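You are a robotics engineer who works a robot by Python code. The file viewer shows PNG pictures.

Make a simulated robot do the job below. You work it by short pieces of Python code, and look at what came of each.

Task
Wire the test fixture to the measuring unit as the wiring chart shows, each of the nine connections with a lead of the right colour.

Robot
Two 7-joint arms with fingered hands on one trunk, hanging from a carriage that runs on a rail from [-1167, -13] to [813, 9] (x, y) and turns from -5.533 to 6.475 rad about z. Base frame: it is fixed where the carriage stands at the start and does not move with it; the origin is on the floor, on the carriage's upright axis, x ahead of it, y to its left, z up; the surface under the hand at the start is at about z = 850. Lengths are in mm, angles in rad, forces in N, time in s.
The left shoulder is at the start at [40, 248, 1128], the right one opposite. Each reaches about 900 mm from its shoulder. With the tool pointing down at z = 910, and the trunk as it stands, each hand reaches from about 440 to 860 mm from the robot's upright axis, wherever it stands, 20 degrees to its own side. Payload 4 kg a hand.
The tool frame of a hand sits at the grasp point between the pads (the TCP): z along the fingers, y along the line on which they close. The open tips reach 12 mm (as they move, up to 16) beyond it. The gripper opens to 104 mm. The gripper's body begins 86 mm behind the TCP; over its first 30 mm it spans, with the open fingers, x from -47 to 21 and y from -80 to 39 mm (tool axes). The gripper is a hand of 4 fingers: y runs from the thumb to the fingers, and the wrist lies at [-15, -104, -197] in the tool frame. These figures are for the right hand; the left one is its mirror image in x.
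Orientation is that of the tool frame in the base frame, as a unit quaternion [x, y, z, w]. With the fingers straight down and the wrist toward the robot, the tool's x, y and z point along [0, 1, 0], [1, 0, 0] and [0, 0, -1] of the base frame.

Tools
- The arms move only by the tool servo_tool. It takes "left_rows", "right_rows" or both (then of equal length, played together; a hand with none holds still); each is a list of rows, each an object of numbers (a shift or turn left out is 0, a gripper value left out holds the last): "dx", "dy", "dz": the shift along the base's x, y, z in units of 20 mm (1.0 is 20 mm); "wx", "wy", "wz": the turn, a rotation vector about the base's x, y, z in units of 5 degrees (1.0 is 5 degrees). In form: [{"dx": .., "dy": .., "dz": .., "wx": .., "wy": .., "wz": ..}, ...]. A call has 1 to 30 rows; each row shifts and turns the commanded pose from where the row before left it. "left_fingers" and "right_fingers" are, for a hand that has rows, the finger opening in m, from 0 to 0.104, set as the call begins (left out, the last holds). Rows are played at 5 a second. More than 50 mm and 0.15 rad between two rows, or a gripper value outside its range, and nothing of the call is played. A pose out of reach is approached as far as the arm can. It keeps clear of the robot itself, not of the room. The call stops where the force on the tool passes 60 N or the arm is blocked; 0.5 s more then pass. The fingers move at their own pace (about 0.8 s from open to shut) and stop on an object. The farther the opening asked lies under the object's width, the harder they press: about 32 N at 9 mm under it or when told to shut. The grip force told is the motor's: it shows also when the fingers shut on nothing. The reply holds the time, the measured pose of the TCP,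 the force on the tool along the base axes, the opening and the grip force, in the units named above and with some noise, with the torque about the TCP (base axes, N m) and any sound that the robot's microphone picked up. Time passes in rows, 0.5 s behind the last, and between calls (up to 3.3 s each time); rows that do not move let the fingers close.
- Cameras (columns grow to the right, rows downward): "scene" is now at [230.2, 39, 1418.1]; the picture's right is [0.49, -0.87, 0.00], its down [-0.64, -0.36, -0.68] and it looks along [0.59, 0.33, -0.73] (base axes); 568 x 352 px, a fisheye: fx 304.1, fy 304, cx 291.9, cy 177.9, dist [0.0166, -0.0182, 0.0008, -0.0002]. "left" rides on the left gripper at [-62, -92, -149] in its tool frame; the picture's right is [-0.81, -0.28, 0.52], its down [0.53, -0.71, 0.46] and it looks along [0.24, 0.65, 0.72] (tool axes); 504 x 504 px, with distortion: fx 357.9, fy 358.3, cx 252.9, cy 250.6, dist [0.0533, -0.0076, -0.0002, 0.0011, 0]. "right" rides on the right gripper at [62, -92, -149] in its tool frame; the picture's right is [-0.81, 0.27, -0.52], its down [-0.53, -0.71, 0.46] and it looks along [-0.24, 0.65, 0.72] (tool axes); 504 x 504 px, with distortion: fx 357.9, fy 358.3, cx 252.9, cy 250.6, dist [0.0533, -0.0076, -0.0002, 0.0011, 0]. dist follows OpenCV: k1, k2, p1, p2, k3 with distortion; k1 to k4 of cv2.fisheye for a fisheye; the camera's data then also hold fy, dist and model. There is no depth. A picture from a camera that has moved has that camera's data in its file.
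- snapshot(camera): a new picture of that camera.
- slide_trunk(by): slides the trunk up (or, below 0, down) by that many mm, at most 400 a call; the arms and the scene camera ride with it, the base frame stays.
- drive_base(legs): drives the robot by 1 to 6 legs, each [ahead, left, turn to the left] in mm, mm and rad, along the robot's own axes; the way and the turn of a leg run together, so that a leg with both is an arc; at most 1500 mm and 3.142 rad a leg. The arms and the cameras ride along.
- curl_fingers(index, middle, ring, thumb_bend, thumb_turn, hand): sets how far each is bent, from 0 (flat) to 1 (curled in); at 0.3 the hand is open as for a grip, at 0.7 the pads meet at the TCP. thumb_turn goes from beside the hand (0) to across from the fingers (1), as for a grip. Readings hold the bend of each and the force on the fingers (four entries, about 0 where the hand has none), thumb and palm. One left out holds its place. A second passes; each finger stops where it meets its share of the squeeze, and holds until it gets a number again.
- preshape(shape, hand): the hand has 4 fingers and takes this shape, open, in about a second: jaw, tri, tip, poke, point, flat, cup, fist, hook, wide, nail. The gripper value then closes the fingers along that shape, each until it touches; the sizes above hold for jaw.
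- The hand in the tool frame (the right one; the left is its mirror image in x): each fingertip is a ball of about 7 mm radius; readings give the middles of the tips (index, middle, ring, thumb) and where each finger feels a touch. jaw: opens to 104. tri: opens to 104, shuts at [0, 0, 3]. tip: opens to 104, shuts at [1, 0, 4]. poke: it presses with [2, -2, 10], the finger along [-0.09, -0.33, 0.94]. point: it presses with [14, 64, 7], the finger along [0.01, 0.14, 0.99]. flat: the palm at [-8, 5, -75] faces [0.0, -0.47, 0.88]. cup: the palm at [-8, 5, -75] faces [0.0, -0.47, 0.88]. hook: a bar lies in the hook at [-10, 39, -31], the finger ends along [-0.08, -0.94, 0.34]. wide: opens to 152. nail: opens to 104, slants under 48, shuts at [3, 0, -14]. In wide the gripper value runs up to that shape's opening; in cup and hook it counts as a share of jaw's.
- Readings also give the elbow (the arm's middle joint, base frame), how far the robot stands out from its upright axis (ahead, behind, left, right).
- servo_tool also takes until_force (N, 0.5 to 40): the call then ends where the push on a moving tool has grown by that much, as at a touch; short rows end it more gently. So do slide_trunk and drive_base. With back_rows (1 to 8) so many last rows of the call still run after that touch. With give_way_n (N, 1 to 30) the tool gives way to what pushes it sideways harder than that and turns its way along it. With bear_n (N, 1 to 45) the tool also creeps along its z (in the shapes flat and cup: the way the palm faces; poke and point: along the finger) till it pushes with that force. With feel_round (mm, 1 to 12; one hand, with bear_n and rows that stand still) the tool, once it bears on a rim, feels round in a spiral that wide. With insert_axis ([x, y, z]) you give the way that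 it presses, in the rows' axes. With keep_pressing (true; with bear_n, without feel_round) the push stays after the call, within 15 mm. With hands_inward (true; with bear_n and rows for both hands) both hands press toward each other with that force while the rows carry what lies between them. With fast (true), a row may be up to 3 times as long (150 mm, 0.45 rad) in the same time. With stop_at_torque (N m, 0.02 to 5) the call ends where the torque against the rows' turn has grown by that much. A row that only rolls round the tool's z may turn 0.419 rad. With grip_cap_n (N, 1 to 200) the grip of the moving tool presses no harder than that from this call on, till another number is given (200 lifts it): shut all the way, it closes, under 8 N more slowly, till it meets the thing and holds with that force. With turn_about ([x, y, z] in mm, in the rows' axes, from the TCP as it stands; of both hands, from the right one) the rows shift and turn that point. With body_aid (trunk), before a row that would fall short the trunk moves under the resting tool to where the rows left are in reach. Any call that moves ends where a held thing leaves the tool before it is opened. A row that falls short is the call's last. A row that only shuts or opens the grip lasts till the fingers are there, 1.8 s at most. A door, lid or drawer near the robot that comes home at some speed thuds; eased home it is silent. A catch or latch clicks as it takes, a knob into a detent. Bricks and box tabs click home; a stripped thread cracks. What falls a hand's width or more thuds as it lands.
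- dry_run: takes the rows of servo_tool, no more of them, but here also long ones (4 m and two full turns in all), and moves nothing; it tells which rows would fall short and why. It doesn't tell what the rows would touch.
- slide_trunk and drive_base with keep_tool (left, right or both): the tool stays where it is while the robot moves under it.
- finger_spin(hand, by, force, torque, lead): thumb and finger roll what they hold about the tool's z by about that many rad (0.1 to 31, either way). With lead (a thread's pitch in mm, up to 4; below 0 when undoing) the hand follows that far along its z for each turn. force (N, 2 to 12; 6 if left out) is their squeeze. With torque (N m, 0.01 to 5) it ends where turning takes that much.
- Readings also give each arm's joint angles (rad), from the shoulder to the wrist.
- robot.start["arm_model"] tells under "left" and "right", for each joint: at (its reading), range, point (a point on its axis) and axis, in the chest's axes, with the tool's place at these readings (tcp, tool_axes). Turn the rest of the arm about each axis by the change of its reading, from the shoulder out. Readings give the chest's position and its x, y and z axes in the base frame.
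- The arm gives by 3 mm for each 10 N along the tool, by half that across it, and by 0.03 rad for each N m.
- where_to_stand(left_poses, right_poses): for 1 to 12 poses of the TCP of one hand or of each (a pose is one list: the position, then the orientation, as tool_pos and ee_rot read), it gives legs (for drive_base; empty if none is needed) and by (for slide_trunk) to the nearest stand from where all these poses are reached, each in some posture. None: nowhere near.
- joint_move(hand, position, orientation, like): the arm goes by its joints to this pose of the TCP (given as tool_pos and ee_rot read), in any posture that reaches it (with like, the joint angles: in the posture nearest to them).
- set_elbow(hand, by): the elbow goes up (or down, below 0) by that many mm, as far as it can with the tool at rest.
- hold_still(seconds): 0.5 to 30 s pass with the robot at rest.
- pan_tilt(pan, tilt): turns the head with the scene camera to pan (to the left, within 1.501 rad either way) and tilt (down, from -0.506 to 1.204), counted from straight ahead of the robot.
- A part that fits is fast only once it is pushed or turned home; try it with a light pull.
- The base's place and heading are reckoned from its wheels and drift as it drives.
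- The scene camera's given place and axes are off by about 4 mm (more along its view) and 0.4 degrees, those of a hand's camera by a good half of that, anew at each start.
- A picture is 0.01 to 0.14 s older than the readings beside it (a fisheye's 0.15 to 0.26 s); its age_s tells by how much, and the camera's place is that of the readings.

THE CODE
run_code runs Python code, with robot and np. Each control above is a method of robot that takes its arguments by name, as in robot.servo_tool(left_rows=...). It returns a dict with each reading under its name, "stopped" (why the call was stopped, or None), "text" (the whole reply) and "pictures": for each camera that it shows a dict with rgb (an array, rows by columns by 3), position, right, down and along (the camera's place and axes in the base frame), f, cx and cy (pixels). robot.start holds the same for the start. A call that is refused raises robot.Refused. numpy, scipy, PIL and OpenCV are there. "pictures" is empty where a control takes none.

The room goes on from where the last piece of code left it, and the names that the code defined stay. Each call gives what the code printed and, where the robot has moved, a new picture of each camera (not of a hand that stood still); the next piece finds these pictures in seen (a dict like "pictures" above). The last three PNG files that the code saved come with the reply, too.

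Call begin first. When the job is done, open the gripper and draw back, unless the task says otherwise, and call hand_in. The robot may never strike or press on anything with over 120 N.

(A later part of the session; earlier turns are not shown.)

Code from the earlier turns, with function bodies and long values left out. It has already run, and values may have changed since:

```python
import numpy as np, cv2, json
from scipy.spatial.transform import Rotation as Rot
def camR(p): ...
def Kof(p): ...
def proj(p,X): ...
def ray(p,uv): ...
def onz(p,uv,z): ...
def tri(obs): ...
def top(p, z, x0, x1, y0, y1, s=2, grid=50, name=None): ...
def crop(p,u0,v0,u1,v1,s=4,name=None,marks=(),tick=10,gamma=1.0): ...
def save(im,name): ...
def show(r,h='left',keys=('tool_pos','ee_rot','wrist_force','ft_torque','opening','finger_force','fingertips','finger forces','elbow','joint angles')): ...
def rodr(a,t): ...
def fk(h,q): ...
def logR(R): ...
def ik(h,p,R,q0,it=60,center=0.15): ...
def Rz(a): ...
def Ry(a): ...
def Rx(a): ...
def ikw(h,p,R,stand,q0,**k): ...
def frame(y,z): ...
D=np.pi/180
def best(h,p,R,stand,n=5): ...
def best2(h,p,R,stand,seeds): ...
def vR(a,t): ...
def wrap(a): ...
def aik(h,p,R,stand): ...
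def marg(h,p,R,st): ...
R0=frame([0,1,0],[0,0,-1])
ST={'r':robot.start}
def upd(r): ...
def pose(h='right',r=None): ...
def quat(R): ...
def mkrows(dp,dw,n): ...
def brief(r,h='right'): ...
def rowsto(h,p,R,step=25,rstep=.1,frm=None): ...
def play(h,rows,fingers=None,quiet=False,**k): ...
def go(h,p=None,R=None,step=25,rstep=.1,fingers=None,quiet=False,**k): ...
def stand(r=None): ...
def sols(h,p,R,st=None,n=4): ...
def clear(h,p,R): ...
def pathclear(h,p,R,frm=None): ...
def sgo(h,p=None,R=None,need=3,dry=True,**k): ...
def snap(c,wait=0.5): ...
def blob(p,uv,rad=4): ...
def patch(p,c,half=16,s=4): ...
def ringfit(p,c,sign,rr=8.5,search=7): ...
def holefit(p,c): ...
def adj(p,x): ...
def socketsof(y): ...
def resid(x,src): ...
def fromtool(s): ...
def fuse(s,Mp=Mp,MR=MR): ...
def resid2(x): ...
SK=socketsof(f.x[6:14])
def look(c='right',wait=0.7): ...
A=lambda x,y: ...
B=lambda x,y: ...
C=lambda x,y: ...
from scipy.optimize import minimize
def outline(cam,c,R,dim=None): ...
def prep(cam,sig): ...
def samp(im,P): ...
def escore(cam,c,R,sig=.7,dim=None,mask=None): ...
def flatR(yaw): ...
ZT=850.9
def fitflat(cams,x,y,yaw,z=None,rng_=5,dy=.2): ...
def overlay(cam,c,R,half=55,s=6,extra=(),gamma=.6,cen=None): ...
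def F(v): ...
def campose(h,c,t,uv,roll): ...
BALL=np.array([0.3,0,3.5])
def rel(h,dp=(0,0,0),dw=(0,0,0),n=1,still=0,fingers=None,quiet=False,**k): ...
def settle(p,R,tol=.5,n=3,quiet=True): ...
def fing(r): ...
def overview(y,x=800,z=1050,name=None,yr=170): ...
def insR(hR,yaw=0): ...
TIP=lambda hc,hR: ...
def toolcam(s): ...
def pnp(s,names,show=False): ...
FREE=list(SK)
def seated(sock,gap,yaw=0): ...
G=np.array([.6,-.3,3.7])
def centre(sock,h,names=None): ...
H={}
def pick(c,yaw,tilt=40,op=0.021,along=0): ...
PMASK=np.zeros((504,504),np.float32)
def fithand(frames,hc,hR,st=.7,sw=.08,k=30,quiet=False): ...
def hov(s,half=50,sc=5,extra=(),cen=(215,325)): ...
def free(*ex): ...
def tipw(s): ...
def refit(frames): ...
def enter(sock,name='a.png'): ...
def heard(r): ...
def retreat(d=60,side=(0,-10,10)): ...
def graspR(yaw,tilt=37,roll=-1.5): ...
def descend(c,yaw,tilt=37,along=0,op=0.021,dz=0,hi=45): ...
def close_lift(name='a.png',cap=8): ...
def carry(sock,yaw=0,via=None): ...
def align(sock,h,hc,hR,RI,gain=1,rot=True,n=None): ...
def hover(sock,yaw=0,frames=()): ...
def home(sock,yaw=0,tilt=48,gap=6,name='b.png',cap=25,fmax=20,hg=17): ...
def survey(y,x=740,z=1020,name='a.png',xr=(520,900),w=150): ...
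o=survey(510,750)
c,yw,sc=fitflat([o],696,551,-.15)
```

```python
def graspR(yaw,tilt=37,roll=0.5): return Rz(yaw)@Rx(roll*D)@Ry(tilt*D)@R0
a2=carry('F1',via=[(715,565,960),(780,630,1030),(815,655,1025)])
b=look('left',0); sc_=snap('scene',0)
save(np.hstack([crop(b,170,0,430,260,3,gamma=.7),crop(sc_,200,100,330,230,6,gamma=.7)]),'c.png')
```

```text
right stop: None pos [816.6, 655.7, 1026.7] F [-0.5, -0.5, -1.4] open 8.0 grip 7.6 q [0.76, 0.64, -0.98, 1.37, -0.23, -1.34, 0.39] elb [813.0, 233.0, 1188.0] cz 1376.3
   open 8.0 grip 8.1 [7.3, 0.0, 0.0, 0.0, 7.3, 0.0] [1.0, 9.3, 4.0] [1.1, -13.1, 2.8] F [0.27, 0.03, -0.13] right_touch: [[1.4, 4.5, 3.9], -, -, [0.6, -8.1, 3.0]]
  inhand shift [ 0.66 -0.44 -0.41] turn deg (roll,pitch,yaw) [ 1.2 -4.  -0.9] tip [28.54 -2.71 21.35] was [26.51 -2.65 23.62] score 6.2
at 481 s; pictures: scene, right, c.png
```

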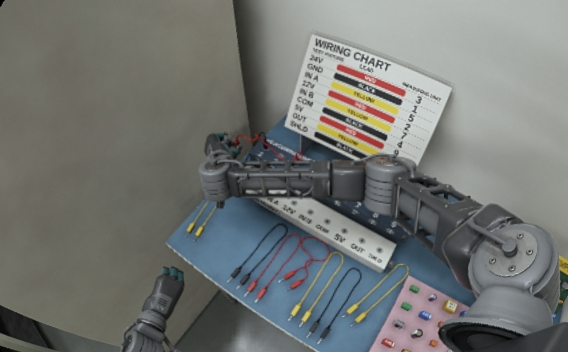

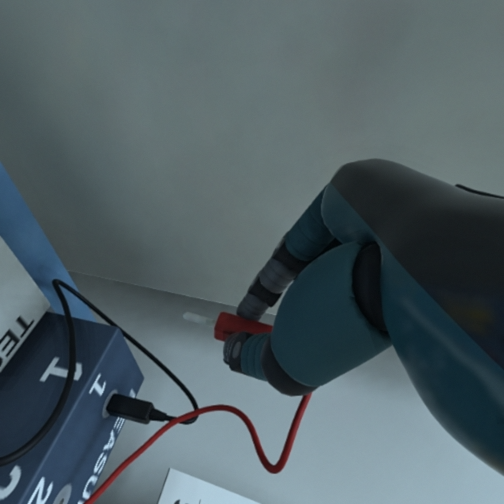

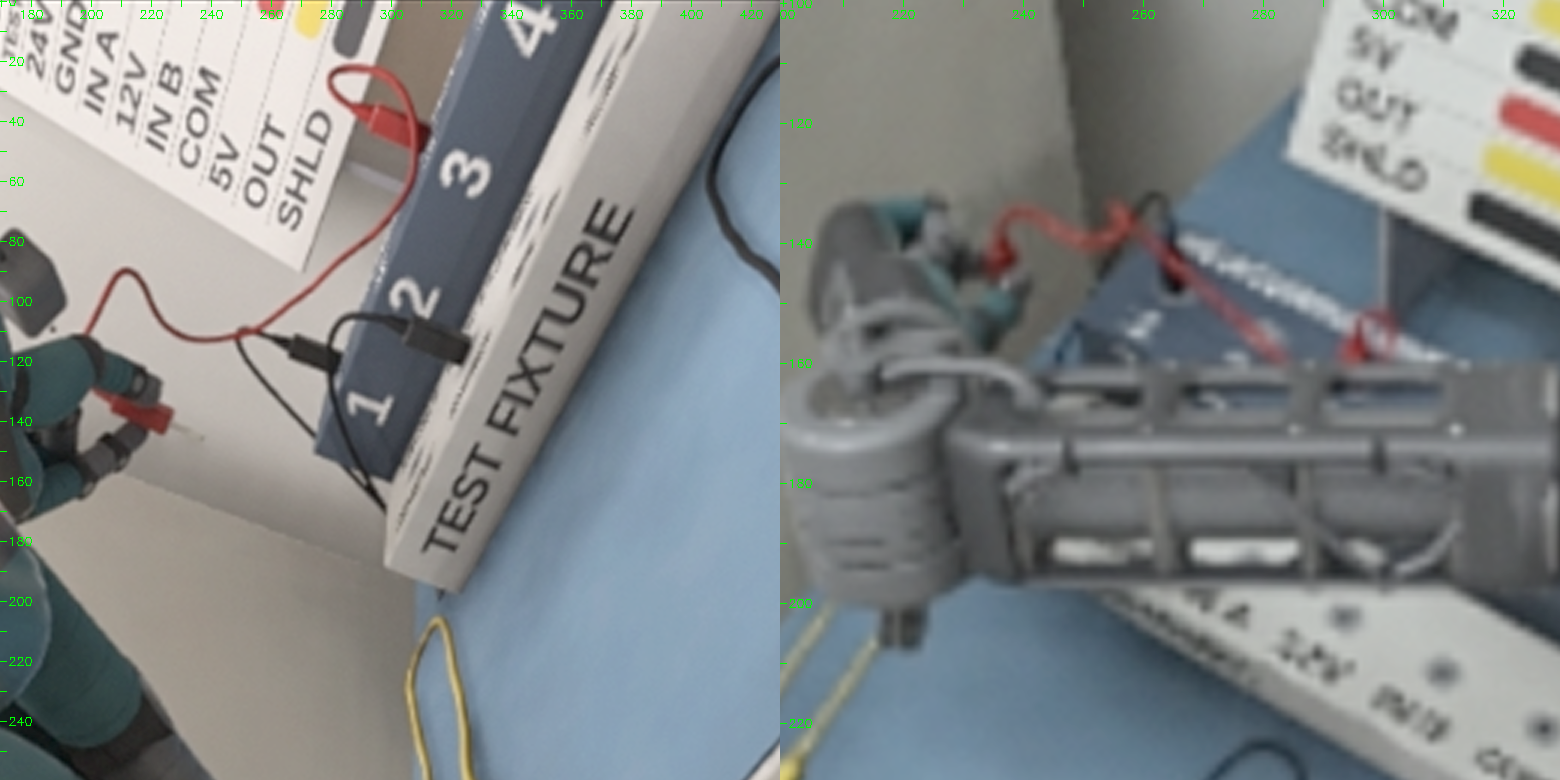

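```python
hover('F1',frames=[]); enter('F1')
```

```text
open 8.7 grip 7.8 [7.4, 0.0, 0.0, 0.0, 7.5, 0.0] [1.0, 9.3, 4.0] [0.4, -12.9, 2.0] F [0.13, -0.09, -0.09] right_touch: [[0.8, 4.6, 3.5], -, -, [0.4, -6.6, 3.3]]
  inhand shift [ 0.18  0.14 -0.81] turn deg (roll,pitch,yaw) [ 0.  -4.5  1.5] tip [28.18 -3.34 20.73] was [26.51 -2.55 23.62] score 8.2
  tip-socket [-1.42 -0.57 19.38] turn [ 2.2 -0.2  0.5] ['F1']
  tip-socket [-0.45 -0.3   8.06] turn [0. 0. 0.] []
  at [ 0.01 -0.49  3.6 ] []
   z -1.8 [-0.16, -0.43, 0.8] 8.2 [1.0, 9.3, 4.0] [0.3, -12.5, 2.4]
   z -3.3 [-0.28, -0.29, 0.49] 7.9 [1.0, 9.3, 4.0] [0.3, -12.5, 2.4]
   z -6.2 [-0.02, -0.48, 0.86] 8.0 [1.0, 9.3, 4.0] [0.3, -12.5, 2.4]
   z -7.3 [-0.03, 0.35, 0.87] 7.9 [1.0, 9.3, 4.0] [0.3, -12.5, 2.4]
   z -7.2 [-0.4, -0.12, 2.21] 7.7 [1.0, 9.3, 4.0] [0.3, -12.5, 2.4]
   z -8.8 [-0.28, -0.26, 2.98] 7.7 [1.0, 9.3, 4.0] [-1.1, -14.0, 1.6]
   z -11.2 [-0.4, 0.34, 2.89] 8.0 [1.3, 9.5, 3.0] [-0.2, -12.7, 1.8]
   z -11.6 [-0.39, -0.05, 3.22] 8.4 [1.3, 9.5, 5.6] [-0.2, -12.7, 1.8]
   z -13.2 [-0.62, 0.31, 2.58] 7.6 [0.8, 10.4, 3.9] [-0.2, -12.7, 1.8]
  at [ -0.26   0.7  -12.89]
at 499 s; pictures: scene, right, a.png
```

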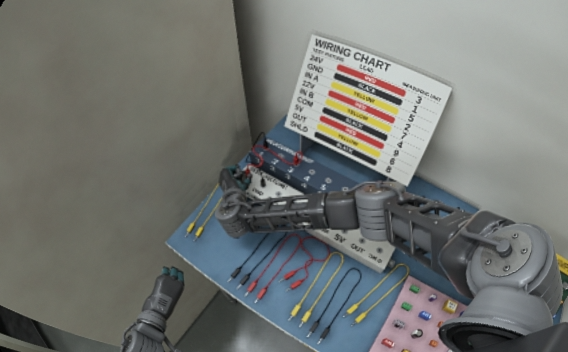

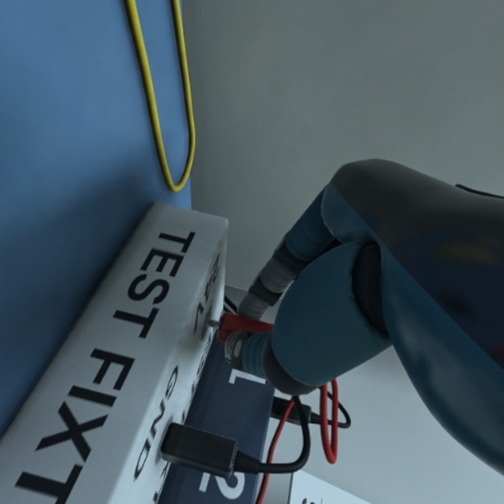

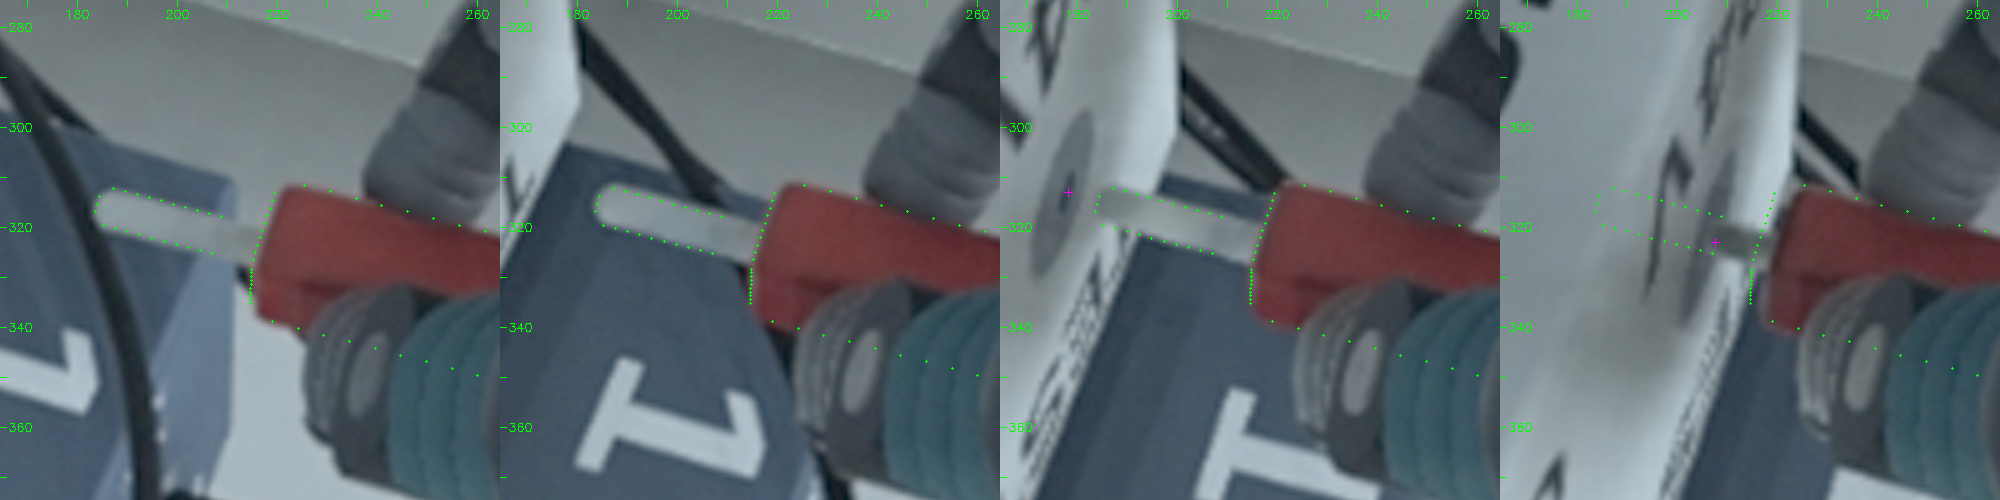

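```python
if home('F1',tilt=45,gap=6):
    print(retreat(side=(0,0,10)))
    sgo('right',(790,560,1050),Ry(-30*D)@R0,quiet=True,until_force=6)
    sgo('right',(900,520,1090),Rx(-25*D)@Ry(-5*D)@R0,quiet=True); o0=look()
```

```text
centre by [ 2.7 -2.4  3.8] [-2.9 18.5 -0. ]
  grip point [-1.3 -1.4 23.8]
   open 6.3 grip 25.3 [24.4, 0.1, 0.0, 0.0, 24.0, 0.0] [1.7, 9.7, 3.9] [0.6, -9.9, 3.0] F [0.09, 0.39, -0.09] right_touch: [[2.7, 7.5, 4.3], -, -, [0.2, -5.3, 3.1]]
    2.5 [-0.12 -2.31  4.6 ] 24.3 [1.7, 9.7, 3.9] [0.6, -9.9, 3.0] 
    4.0 [-0.16 -1.41  8.18] 25.1 [0.6, 9.4, 4.0] [0.6, -9.9, 3.0] 
    5.5 [-0.69 -1.58  6.81] 24.7 [0.6, 9.4, 4.0] [0.6, -9.9, 3.0] 
    7.0 [ 0.03 -0.55  6.58] 25.0 [0.6, 9.4, 4.0] [0.6, -9.9, 3.0] 
    8.5 [-0.43 -1.53  9.31] 25.2 [0.6, 9.4, 4.0] [0.6, -9.9, 3.0] 
    10.0 [-0.25 -3.12 12.31] 25.6 [0.6, 9.4, 4.0] [0.6, -9.9, 3.0] 
    11.5 [ 0.08 -1.49 10.  ] 24.9 [0.6, 9.4, 4.0] [1.1, -10.1, 2.8] heard: snap
    13.0 [ 0.85 -1.03  8.7 ] 25.3 [0.6, 9.4, 4.0] [1.1, -10.1, 2.8] 
    14.5 [-0.3  -1.04 10.62] 25.0 [0.6, 9.4, 4.0] [1.1, -10.1, 2.8] 
    16.0 [-0.56 -2.18 13.96] 24.8 [0.6, 9.4, 4.0] [-0.2, -9.6, 2.7] 
SNAP
True
at 532 s; pictures: scene, right, b.png
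```

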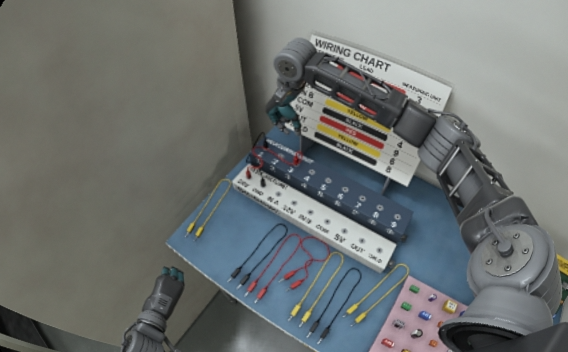

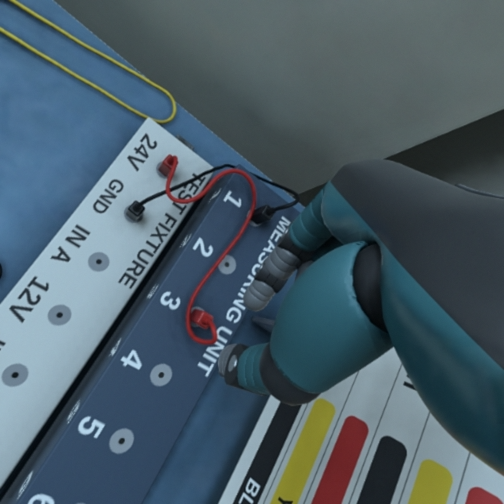

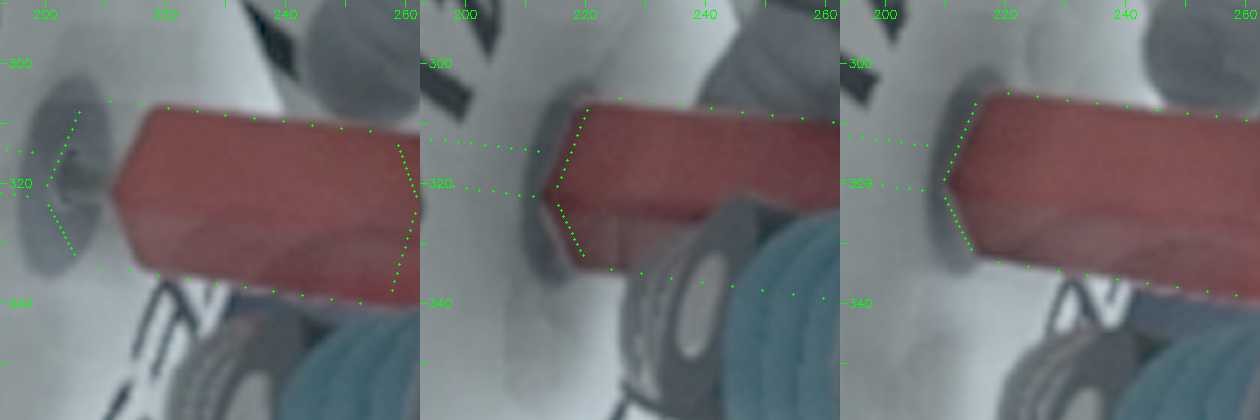

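```python
sgo('right',(860,450,1040),Ry(-20*D)@R0,quiet=True); o1=look()
o=overview(350,735,1000); o2=overview(370,680,1000)
save(np.hstack([top(o,854,520,800,250,490,3.2),top(o2,854,520,800,250,490,3.2)]),'a.png')
crop(o1,100,80,330,330,3,'b.png',gamma=.7)
```

```text
at 539 s; pictures: scene, right, a.png, b.png
```

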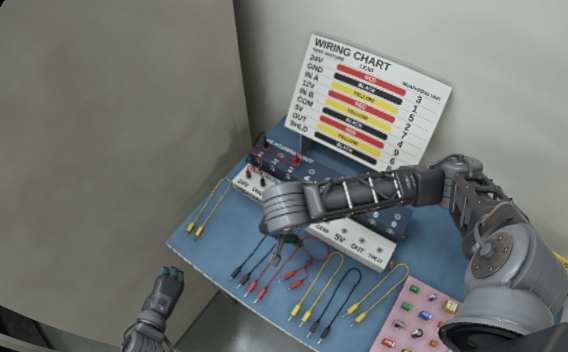

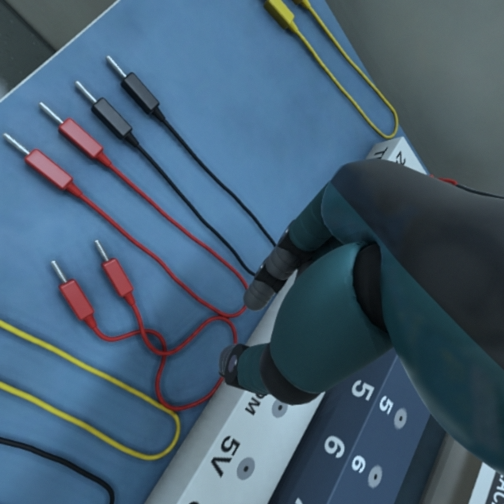

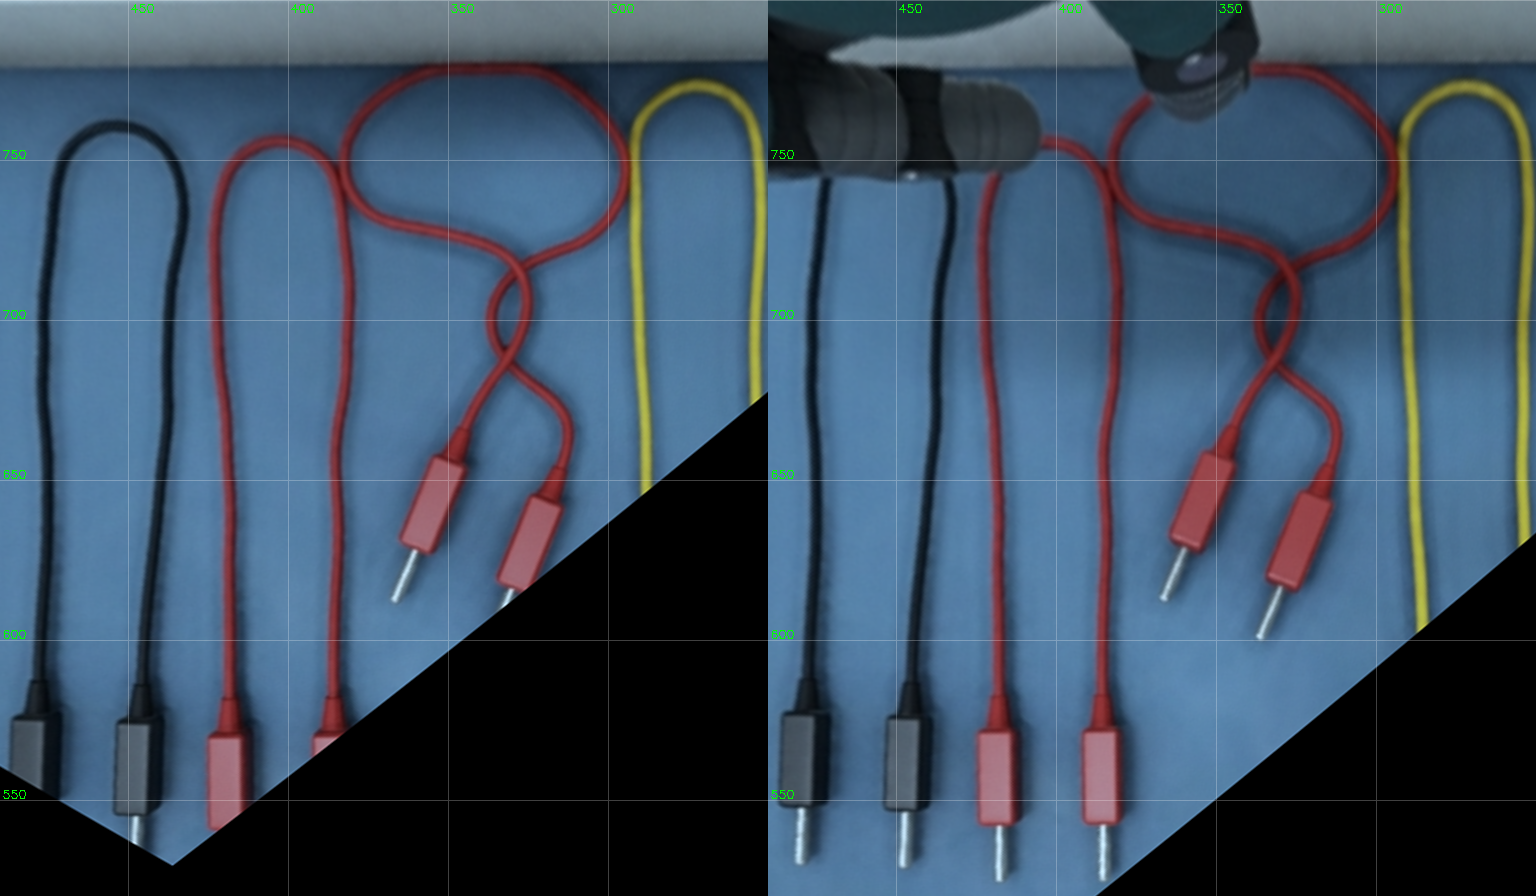

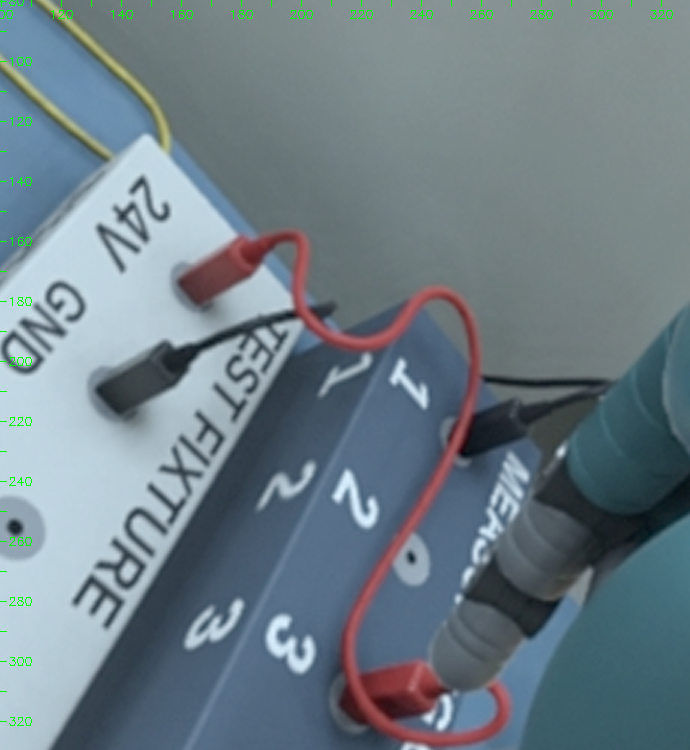

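```python
o2=o2
c,yw,sc=fitflat([o2],558,386,0); print(c,yw,sc)
sgo('left',pose('left')[0]+[-10,-110,10],None,quiet=True)
sgo('right',(620,390,950),Ry(15*D)@R0,quiet=True)
pick(c,yw,39); close_lift()
```

```text
[557.77529964 386.42634023 856.5       ] 0.0577324818683306 6.560851871016289
target [560.2 386.5 861.7] at [562.0, 388.1, 863.8]
   open 21.0 grip 0.2 [0.6, 0.0, 0.1, 0.1, 0.0, 0.0] [0.0, 16.7, 3.6] [0.4, -18.9, 2.5] F [0.05, -0.37, 0.87] right_touch: [[-2.3, 26.2, 0.7], -, -, -]
  refit [ 1.1 -1.   0. ] -0.03
  hc [-2.8 -2.2  6.9]
   open 8.2 grip 8.0 [7.4, 0.0, 0.1, 0.0, 7.3, 0.0] [1.5, 9.6, 3.5] [0.0, -14.2, 2.2] F [0.14, -0.09, -0.15] right_touch: [[0.5, 5.4, 3.8], -, -, [-0.2, -7.2, 3.1]]
   open 8.2 grip 7.9 [7.4, 0.0, 0.1, 0.0, 7.5, 0.0] [1.5, 9.6, 3.5] [0.0, -14.2, 2.2] F [-0.19, 0.16, -0.21] right_touch: [[0.9, 5.6, 4.1], -, -, [-0.3, -8.2, 3.1]]
  inhand shift [ 0.42  0.33 -0.4 ] turn deg (roll,pitch,yaw) [ 0.3 -0.6  2.8] tip [23.41 -2.55 26.91] was [22.7  -1.28 27.56] score 6.7
  grip point in plug frame [0.1 0.4 4.8]
at 554 s; pictures: scene, right, left, a.png
```

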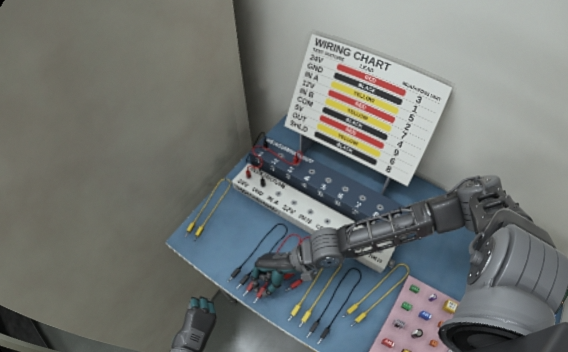

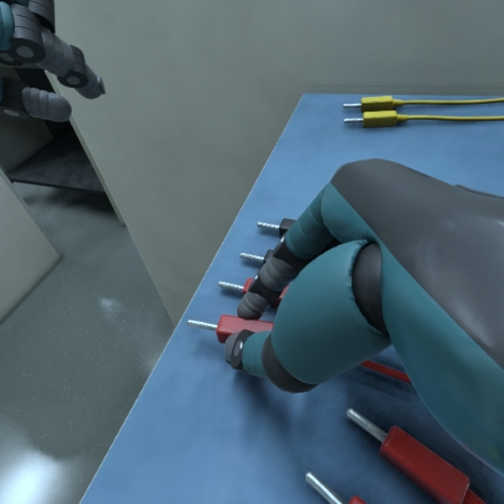

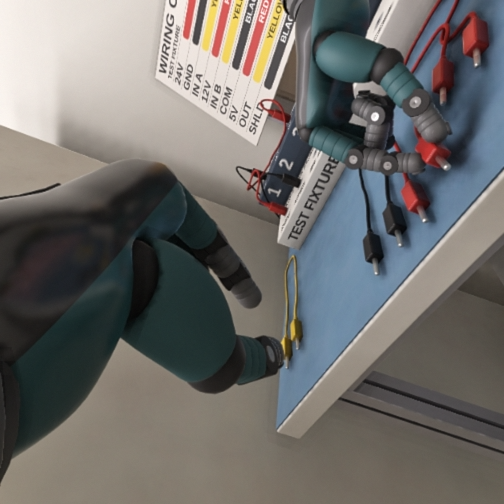

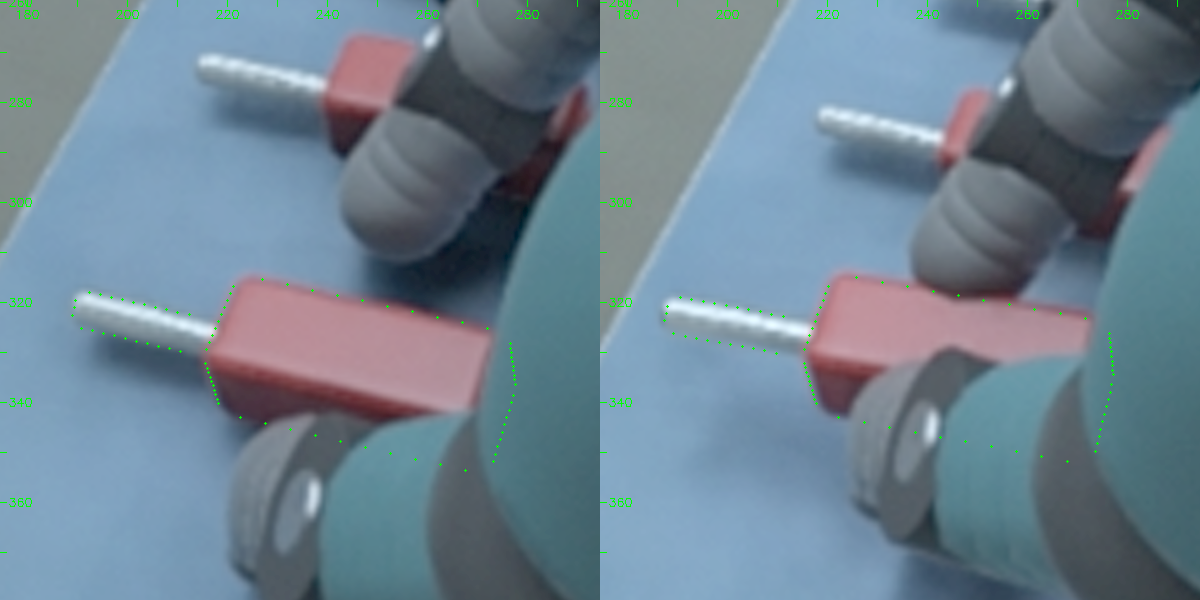

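```python
def touches(r):
    t=r.get('right_touch'); 
    return [x for x in (t or []) if isinstance(x,(list,tuple))]
def nail(r): return any(t[2]>8.5 for t in touches(r))
print(ST['r'].get('right_touch'))
def godown(r,n=7):
    for i in range(n):
        if r['stopped'] or r['right_mean force'][2]>2.5 or (nail(r) and max(r['right_finger forces'])>.4): break
        r=rel('right',(0,0,-.7),still=3,quiet=True)
    print('at',r['right_tool_pos']); fing(r)
    f=max(r['right_finger forces'])
    if not r['stopped'] and f>1.5:
        r=rel('right',(0,0,min(1.,.2*f)),still=2,quiet=True); fing(r)
def descend(c,yaw,tilt=37,along=0,op=0.021,dz=0,hi=45,side=0):
    Rg=graspR(yaw,tilt); g=np.array([c[0],c[1],ZT+8.3+dz])+flatR(yaw)[:,0]*along+Rg[:,1]*side; pg=g-Rg@BALL
    sgo('right',pg+[0,0,hi],Rg,fingers=op,quiet=True)
    sgo('right',pg+[0,0,14],Rg,need=-5,quiet=True,step=12)
    a=look(); dp=pg+[0,0,14]-a['tp']; dw=Rot.from_matrix(Rg@a['tR'].T).as_rotvec()
    rel('right',dp*.8,dw*.6,quiet=True)
    a=look(); dp=pg-a['tp']; dp[:2]*=.5
    r=rel('right',dp+[0,0,2.5],n=4,still=3,until_force=5,quiet=True)
    print('target',np.round(pg,1),end=' '); godown(r)
    return pg,Rg
def between(c,yaw,tilt):
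    a=look()
    F=lambda v,sig:-escore(a,np.array([v[0],v[1],c[2]]),flatR(v[2]/20),sig,None,PMASK)*25+.5*(((v[0]-c[0])**2+(v[1]-c[1])**2)/2**2+(v[2]/20-yaw)**2/.05**2)
    v=np.array([c[0],c[1],yaw*20])
    for sig in (2,1.2,.7): v=minimize(F,v,args=(sig,),method='Nelder-Mead',options=dict(initial_simplex=v+np.vstack([np.zeros(3),np.eye(3)*sig]))).x
    c2=np.array([v[0],v[1],c[2]]); y2=v[2]/20; print('  refit',np.round(c2-c,1),round(y2-yaw,3))
    H['a']=a; H['hc']=a['tR'].T@(c2-a['tp']); H['hR']=a['tR'].T@flatR(y2); H['tilt']=tilt; H['c']=c2; H['yaw']=y2
    print('  hc',np.round(H['hc'],1))
    H['im0']=overlay(a,c2,flatR(y2),half=60,s=5,cen=(235,320))
def pick(c,yaw,tilt=38,op=0.019,along=0,side=0):
    descend(c,yaw,tilt,along,op,side=side); between(c,yaw,tilt)
rel('right',(0,0,-10),n=3,still=1,quiet=True)
r=rel('right',n=4,fingers=0.017,quiet=True)
r=rel('right',(0,-1.5,0),still=3,quiet=True); godown(r)
between(c+[1,-1,0],yw-.06,39); close_lift()
```

```text
[[1.3, 4.7, 4.5], None, None, [0.1, -7.0, 2.6]]
at [562.1, 385.4, 862.5]
   open 13.4 grip 0.1 [0.0, 0.0, 0.0, 0.0, 1.7, 0.0] [0.4, 14.5, 4.1] [-0.2, -16.2, 3.4] F [0.32, 0.15, 0.56] right_touch: [-, -, -, [-5.9, -17.6, 12.1]]
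   open 17.4 grip 0.1 [0.0, 0.1, 0.1, 0.1, 0.2, 0.0] [0.4, 14.5, 4.1] [-0.4, -17.7, 2.0] F [0.55, -0.27, 1.01]
  refit [-0.4 -0.3  0. ] 0.062
  hc [-3.  -0.7  6.3]
   open 5.6 grip 8.2 [7.9, 0.0, 0.0, 0.0, 8.0, 0.1] [1.1, 10.0, 4.9] [-0.7, -12.4, 4.0] F [0.01, -0.17, 0.06] right_touch: [[0.9, 5.4, 3.8], -, -, [-0.2, -6.6, 3.5]]
   open 5.6 grip 7.8 [8.1, 0.0, 0.0, 0.0, 8.1, 0.0] [1.1, 10.0, 4.9] [-0.7, -12.4, 4.0] F [0.39, -0.27, 0.06] right_touch: [[0.4, 5.4, 4.2], -, -, [0.8, -6.5, 3.3]]
  inhand shift [ 0.04 -0.07 -0.01] turn deg (roll,pitch,yaw) [ 0.7 -0.6  1.9] tip [22.84 -2.35 26.64] was [22.57 -1.21 26.92] score 6.5
  grip point in plug frame [ 1.3 -0.   3.4]
at 565 s; pictures: scene, a.png
```

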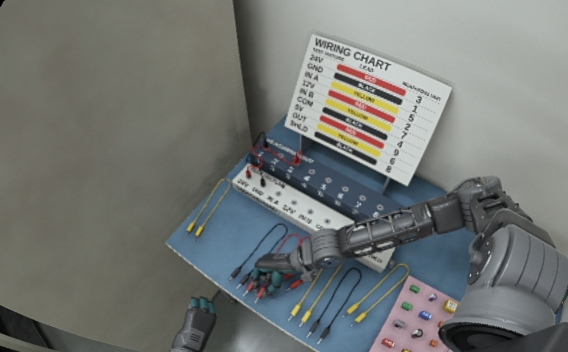

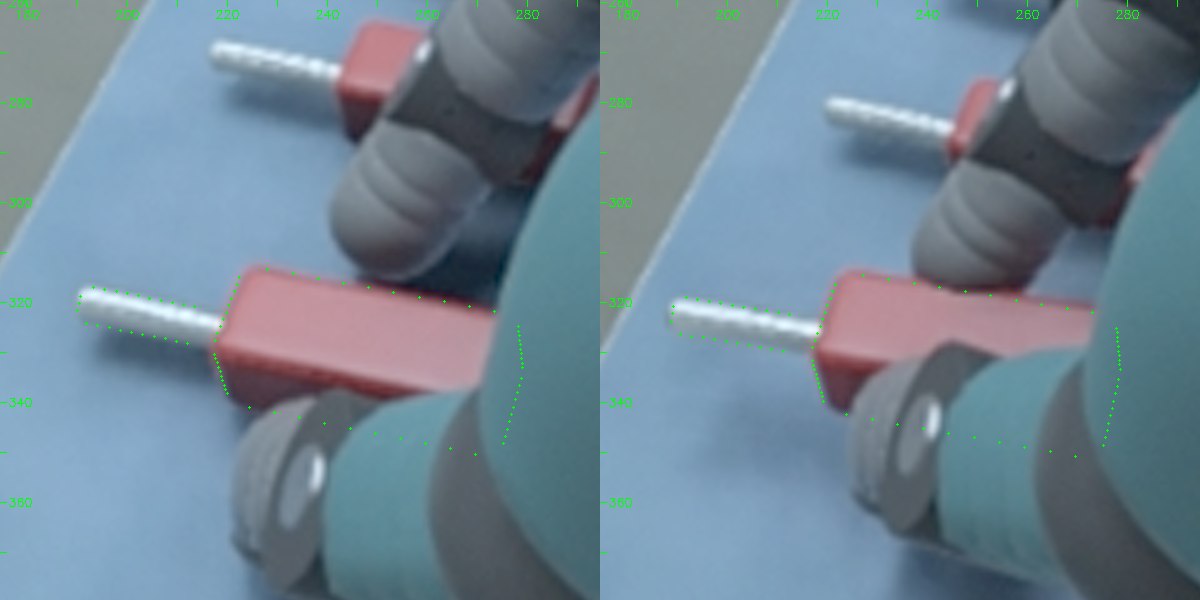

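```python
def graspR(yaw,tilt=37,roll=-0.3): return Rz(yaw)@Rx(roll*D)@Ry(tilt*D)@R0
def enter(sock,name='a.png'):
    e=H['e']; rel('right',(-e[0]*.8,-e[1]*.8,1-e[2]),quiet=True)
    ok=False; L=[]
    for i in range(12):
        r=rel('right',(0,0,-1.5),still=3,quiet=True)
        F=r['right_mean force']; L.append(F)
        if (i<2 and F[2]>1.4) or (i==2 and F[2]>2.) or F[2]>4.5 or np.hypot(F[0],F[1])>3: ok=i>=6; break
        if i>=8: ok=True; break
    print('  Fz',[f[2] for f in L]); fing(r)
    s,_=pnp(look(),free(sock)); print('  at',np.round(tipw(s)-SK[sock],2),'ok' if ok else 'EARLY')
    save(np.hstack(H['ims'][1:]+[hov(s,extra=[proj(s,SK[sock])])]),name)
    return ok
a2=carry('F4',via=[(660,400,935),(770,445,975)]); hover('F4'); enter('F4')
```

```text
right stop: None pos [769.6, 444.7, 973.8] F [-0.9, 0.0, 0.1] open 8.2 grip 8.1 q [0.17, 0.88, -0.8, 2.05, -0.36, -1.58, 0.57] elb [868.0, 86.0, 1160.0] cz 1376.5
   open 8.3 grip 7.3 [8.2, 0.1, 0.1, 0.0, 8.2, 0.0] [0.7, 8.5, 4.4] [0.9, -12.9, 2.8] F [-0.05, 0.17, -0.06] right_touch: [[1.3, 4.5, 3.4], -, -, [1.1, -6.4, 2.6]]
  inhand shift [ 0.44  0.7  -0.22] turn deg (roll,pitch,yaw) [-2.1 -4.1  1.9] tip [24.62 -2.44 25.07] was [22.57 -2.21 26.92] score 7.4
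   open 8.3 grip 7.3 [8.1, 0.0, 0.0, 0.0, 8.1, 0.0] [0.7, 8.5, 4.4] [0.9, -12.9, 2.8] F [-0.06, -0.2, -0.25] right_touch: [[0.4, 4.9, 4.4], -, -, [1.3, -7.2, 2.7]]
  inhand shift [ 0.54  0.69 -0.29] turn deg (roll,pitch,yaw) [-0.9 -3.8  1.6] tip [24.6  -2.33 25.13] was [22.57 -2.21 26.92] score 8.1
  tip-socket [ 0.46  0.87 18.78] turn [-0.6  0.2 -0. ] ['F3', 'F4', 'F5']
  tip-socket [-0.34  0.55  8.57] turn [0. 0. 0.] ['F5']
  at [-0.15  0.39  2.18] ['F5']
  Fz [-0.05, 0.36, -0.08, 0.5, 1.59, 2.97, 3.66, 2.73, 2.38]
   open 9.0 grip 8.3 [8.2, 0.0, 0.0, 0.1, 8.3, 0.0] [0.7, 8.5, 4.4] [0.0, -12.4, 2.7] F [-0.52, -0.02, 2.38] right_touch: [[1.3, 5.0, 4.1], -, -, [1.1, -7.4, 3.4]]
  at [ -0.55   0.26 -10.34] ok
at 588 s; pictures: scene, right, a.png
```

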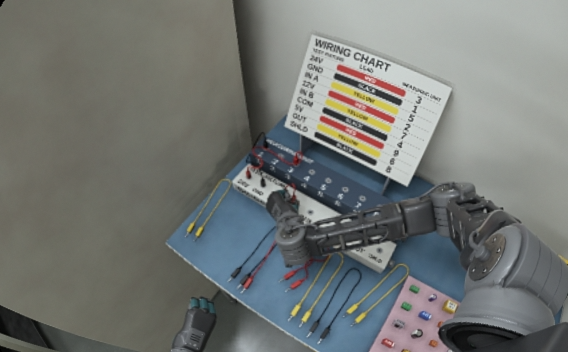

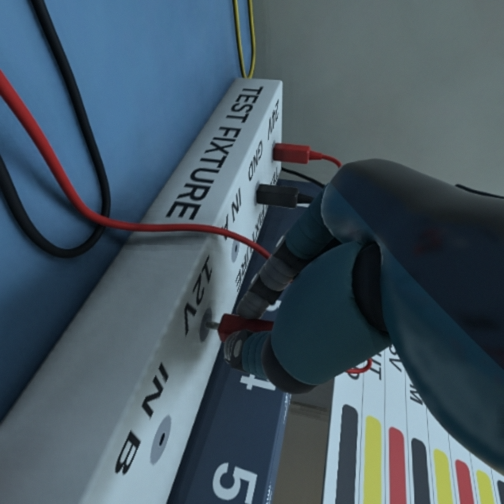

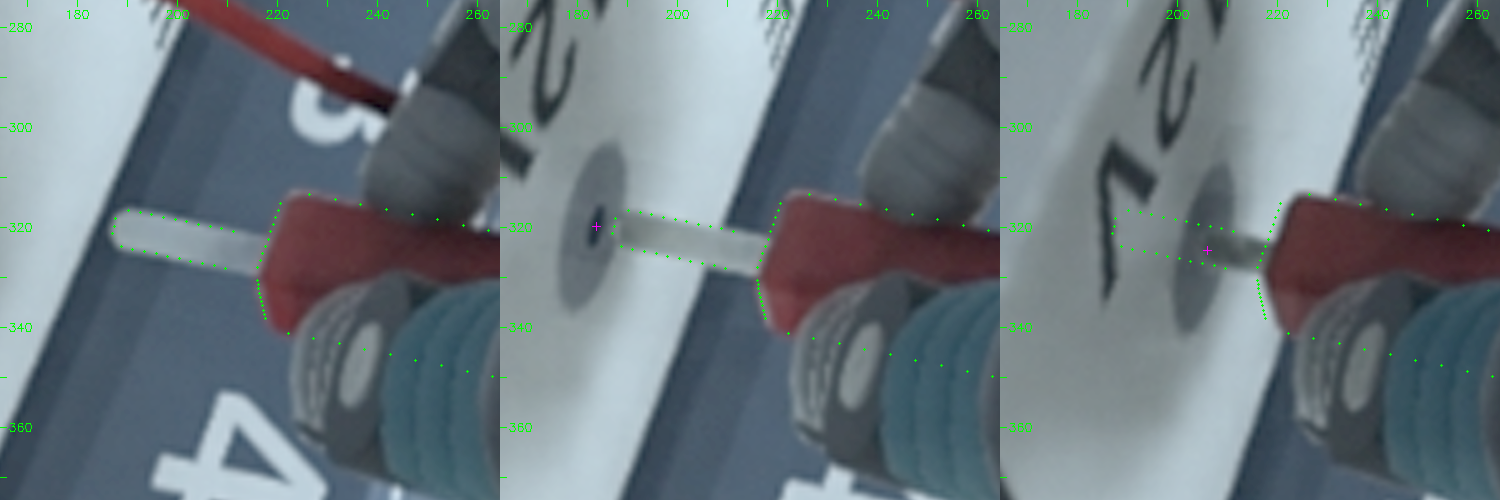

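```python
if home('F4',tilt=47,gap=7):
    print(retreat(side=(0,-10,10)))
    sgo('right',(760,420,1010),Ry(-28*D)@R0,quiet=True,until_force=6)
    o=survey(400,680,1000,xr=(510,800),w=110)
```

```text
centre by [ 4.2 -0.3  3.6] [-1.5 12.  -0. ]
  grip point [ 0.   0.6 24.9]
   open 6.2 grip 24.9 [23.5, 0.0, 0.0, 0.0, 22.6, 0.0] [1.3, 8.2, 4.6] [1.1, -12.1, 1.7] F [0.23, 0.35, 0.32] right_touch: [[1.4, 5.1, 4.0], -, -, [1.2, -6.7, 1.9]]
    2.5 [0.06 0.75 2.91] 25.2 [1.3, 8.2, 4.6] [0.6, -12.2, 1.7] 
    5.0 [0.57 0.18 5.48] 25.3 [1.3, 8.2, 4.6] [-0.9, -11.7, 2.6] 
    6.5 [ 0.38 -0.63  8.39] 24.9 [1.3, 8.2, 4.6] [-0.9, -11.7, 2.6] 
    8.0 [ 0.   -1.68 10.24] 25.0 [1.3, 8.2, 4.6] [-0.9, -11.7, 2.6] 
    9.5 [ 0.78 -0.3   9.18] 25.1 [1.3, 8.2, 4.6] [-0.4, -11.6, 2.5] 
    11.0 [-0.27 -1.78 11.65] 25.1 [1.3, 8.2, 4.6] [-0.4, -11.6, 2.5] 
    12.5 [0.06 0.17 8.37] 25.3 [0.4, 8.5, 4.1] [0.4, -11.9, 1.4] heard: snap
    14.0 [ 0.56 -0.31  9.66] 25.0 [0.4, 8.5, 4.1] [0.4, -11.9, 1.4] 
    15.5 [-0.15 -1.31 13.12] 25.1 [0.4, 8.5, 4.1] [0.4, -11.9, 1.4] 
SNAP
True
at 616 s; pictures: scene, right, b.png, a.png
```

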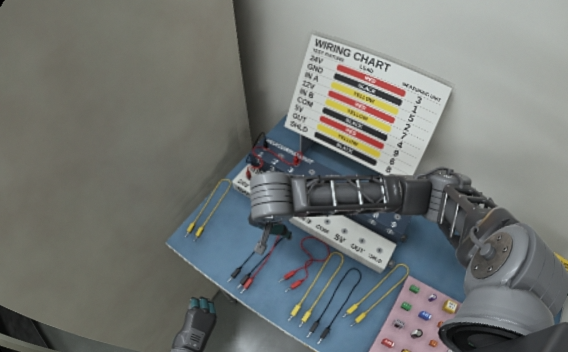

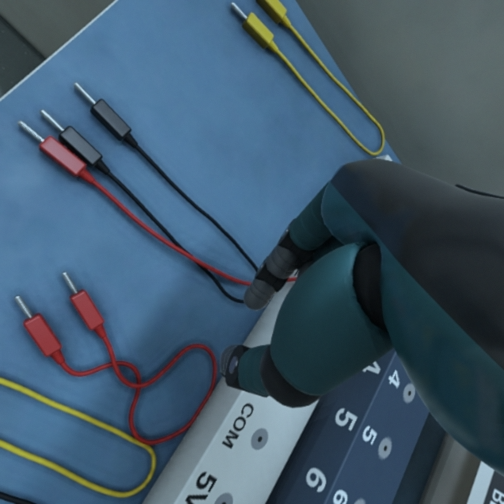

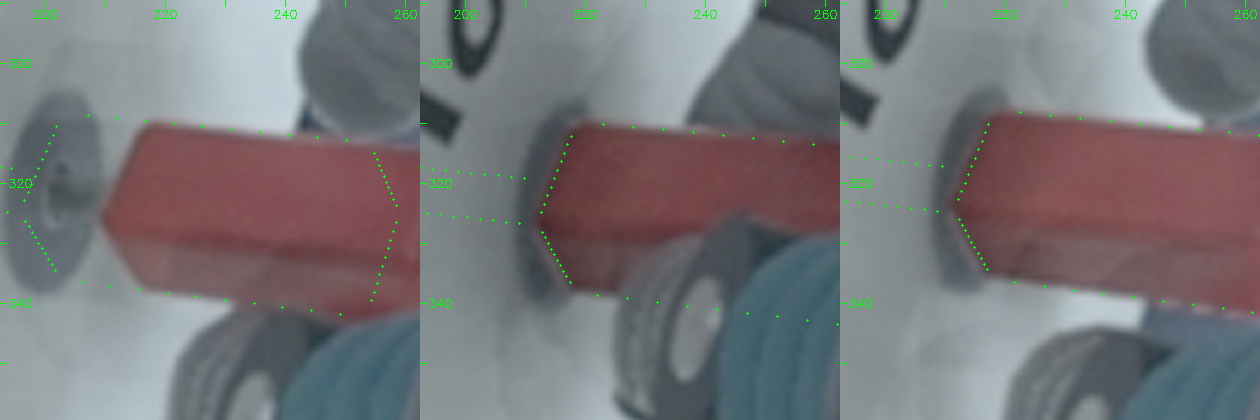

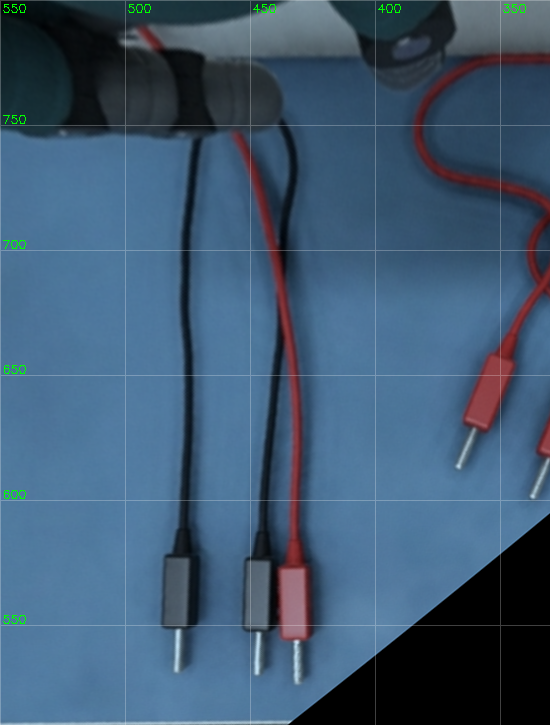

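```python
c,yw,sc=fitflat([o],559,432,0,rng_=2.5); print(c,yw,sc)
def drag(c,d,tilt=25,yaw=0,f=1.5):
    Rg=graspR(yaw,tilt,roll=-5); nl=np.array([-4,18,11.]); pg=np.array([c[0],c[1],ZT+11.2])-Rg@nl
    sgo('right',pg+[0,0,40],Rg,fingers=0.021,quiet=True)
    sgo('right',pg+[0,0,8],Rg,need=-5,quiet=True,step=12)
    a=look(); dp=pg+[0,0,2]-a['tp']; r=rel('right',dp,n=2,still=3,quiet=True)
    for i in range(8):
        if r['right_finger forces'][0]>f*.7 or r['right_mean force'][2]>f*1.5: break
        r=rel('right',(0,0,-.7),still=3,quiet=True)
    print(r['right_tool_pos'],pg); fing(r)
    r=rel('right',d,n=6,still=2,quiet=True); fing(r)
    rel('right',(0,0,25),n=2,quiet=True)
drag(c,(0,-22,0))
o=survey(390,670,980,xr=(510,700),w=90)
```

```text
[558.70506295 431.66805972 856.5       ] 0.02928017556163544 7.407805700600076
[561.4, 416.0, 874.7] [559.72863268 414.7527788  875.28429279]
   open 22.4 grip 0.0 [3.5, 0.1, 0.1, 0.0, 0.0, 0.0] [-0.2, 17.3, 4.2] [-0.5, -18.5, 2.8] F [0.13, -0.09, 2.47] right_touch: [[-5.0, 17.5, 10.6], -, -, -]
   open 20.8 grip 0.0 [0.1, 0.1, 0.1, 0.1, 0.1, 0.1] [-0.2, 18.0, 4.1] [-0.5, -18.5, 2.8] F [0.12, -0.1, 0.84]
at 632 s; pictures: scene, right, a.png
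```

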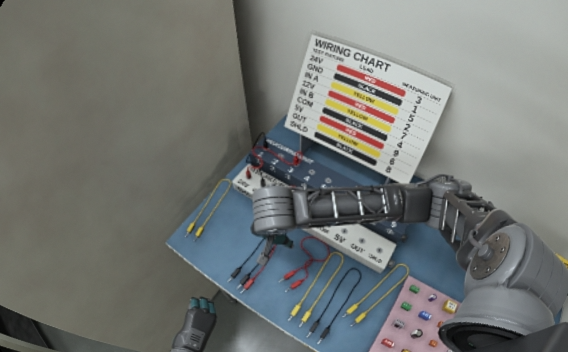

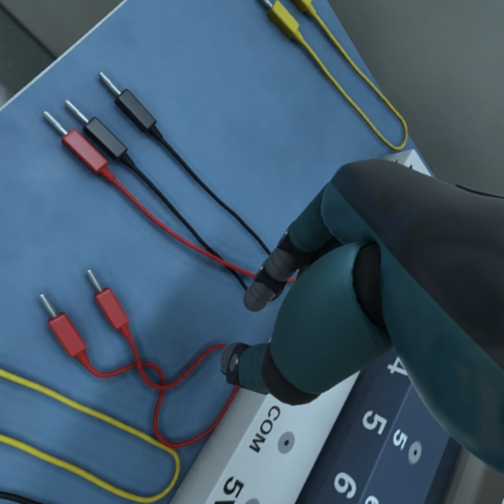

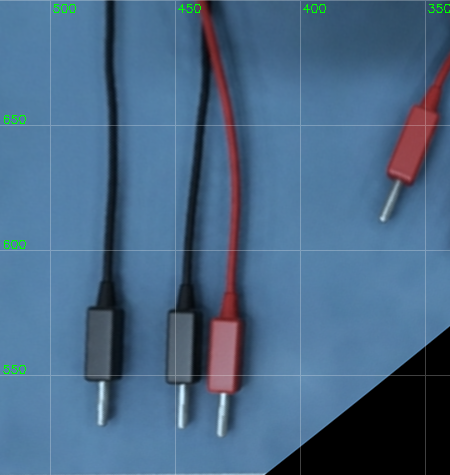

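```python
def sweep(p,ds,tilt=15,roll=-16,yaw=0,h=0.7):
    Rg=graspR(yaw,tilt,roll=roll); bl=np.array([0,17.7,3.9]); pg=np.array([p[0],p[1],ZT+8.6+h])-Rg@bl
    sgo('right',pg+[0,0,40],Rg,fingers=0.021,quiet=True)
    sgo('right',pg+[0,0,14],Rg,need=-5,quiet=True,step=12)
    a=look(); dp=pg-a['tp']; r=rel('right',dp,n=5,still=3,quiet=True,until_force=4); fing(r)
    for d in ds: r=rel('right',d,n=5,still=2,quiet=True,until_force=5); fing(r)
    a=look(wait=0)
    rel('right',(0,0,25),n=2,quiet=True); return a
a=sweep((590,437),[(-2,-14,0),(-10,-12,0)])
o=survey(390,670,980,xr=(510,700),w=90)
```

```text
open 24.9 grip 0.1 [0.4, 0.0, 0.1, 0.1, 0.0, 0.0] [0.0, 17.4, 3.3] [-0.5, -18.5, 2.8] F [0.04, 0.1, 0.23] right_touch: [[2.8, 24.1, 5.7], -, -, -]
   open 20.6 grip 0.2 [0.0, 0.0, 0.1, 0.1, 0.0, 0.0] [0.1, 17.6, 3.9] [-0.5, -18.5, 2.8] F [-0.18, 0.42, -0.04]
   open 20.6 grip 0.0 [0.0, 0.1, 0.1, 0.0, 0.1, 0.0] [0.1, 17.6, 3.9] [-0.5, -18.5, 2.8] F [0.59, -0.17, 0.12]
at 644 s; pictures: scene, a.png
```

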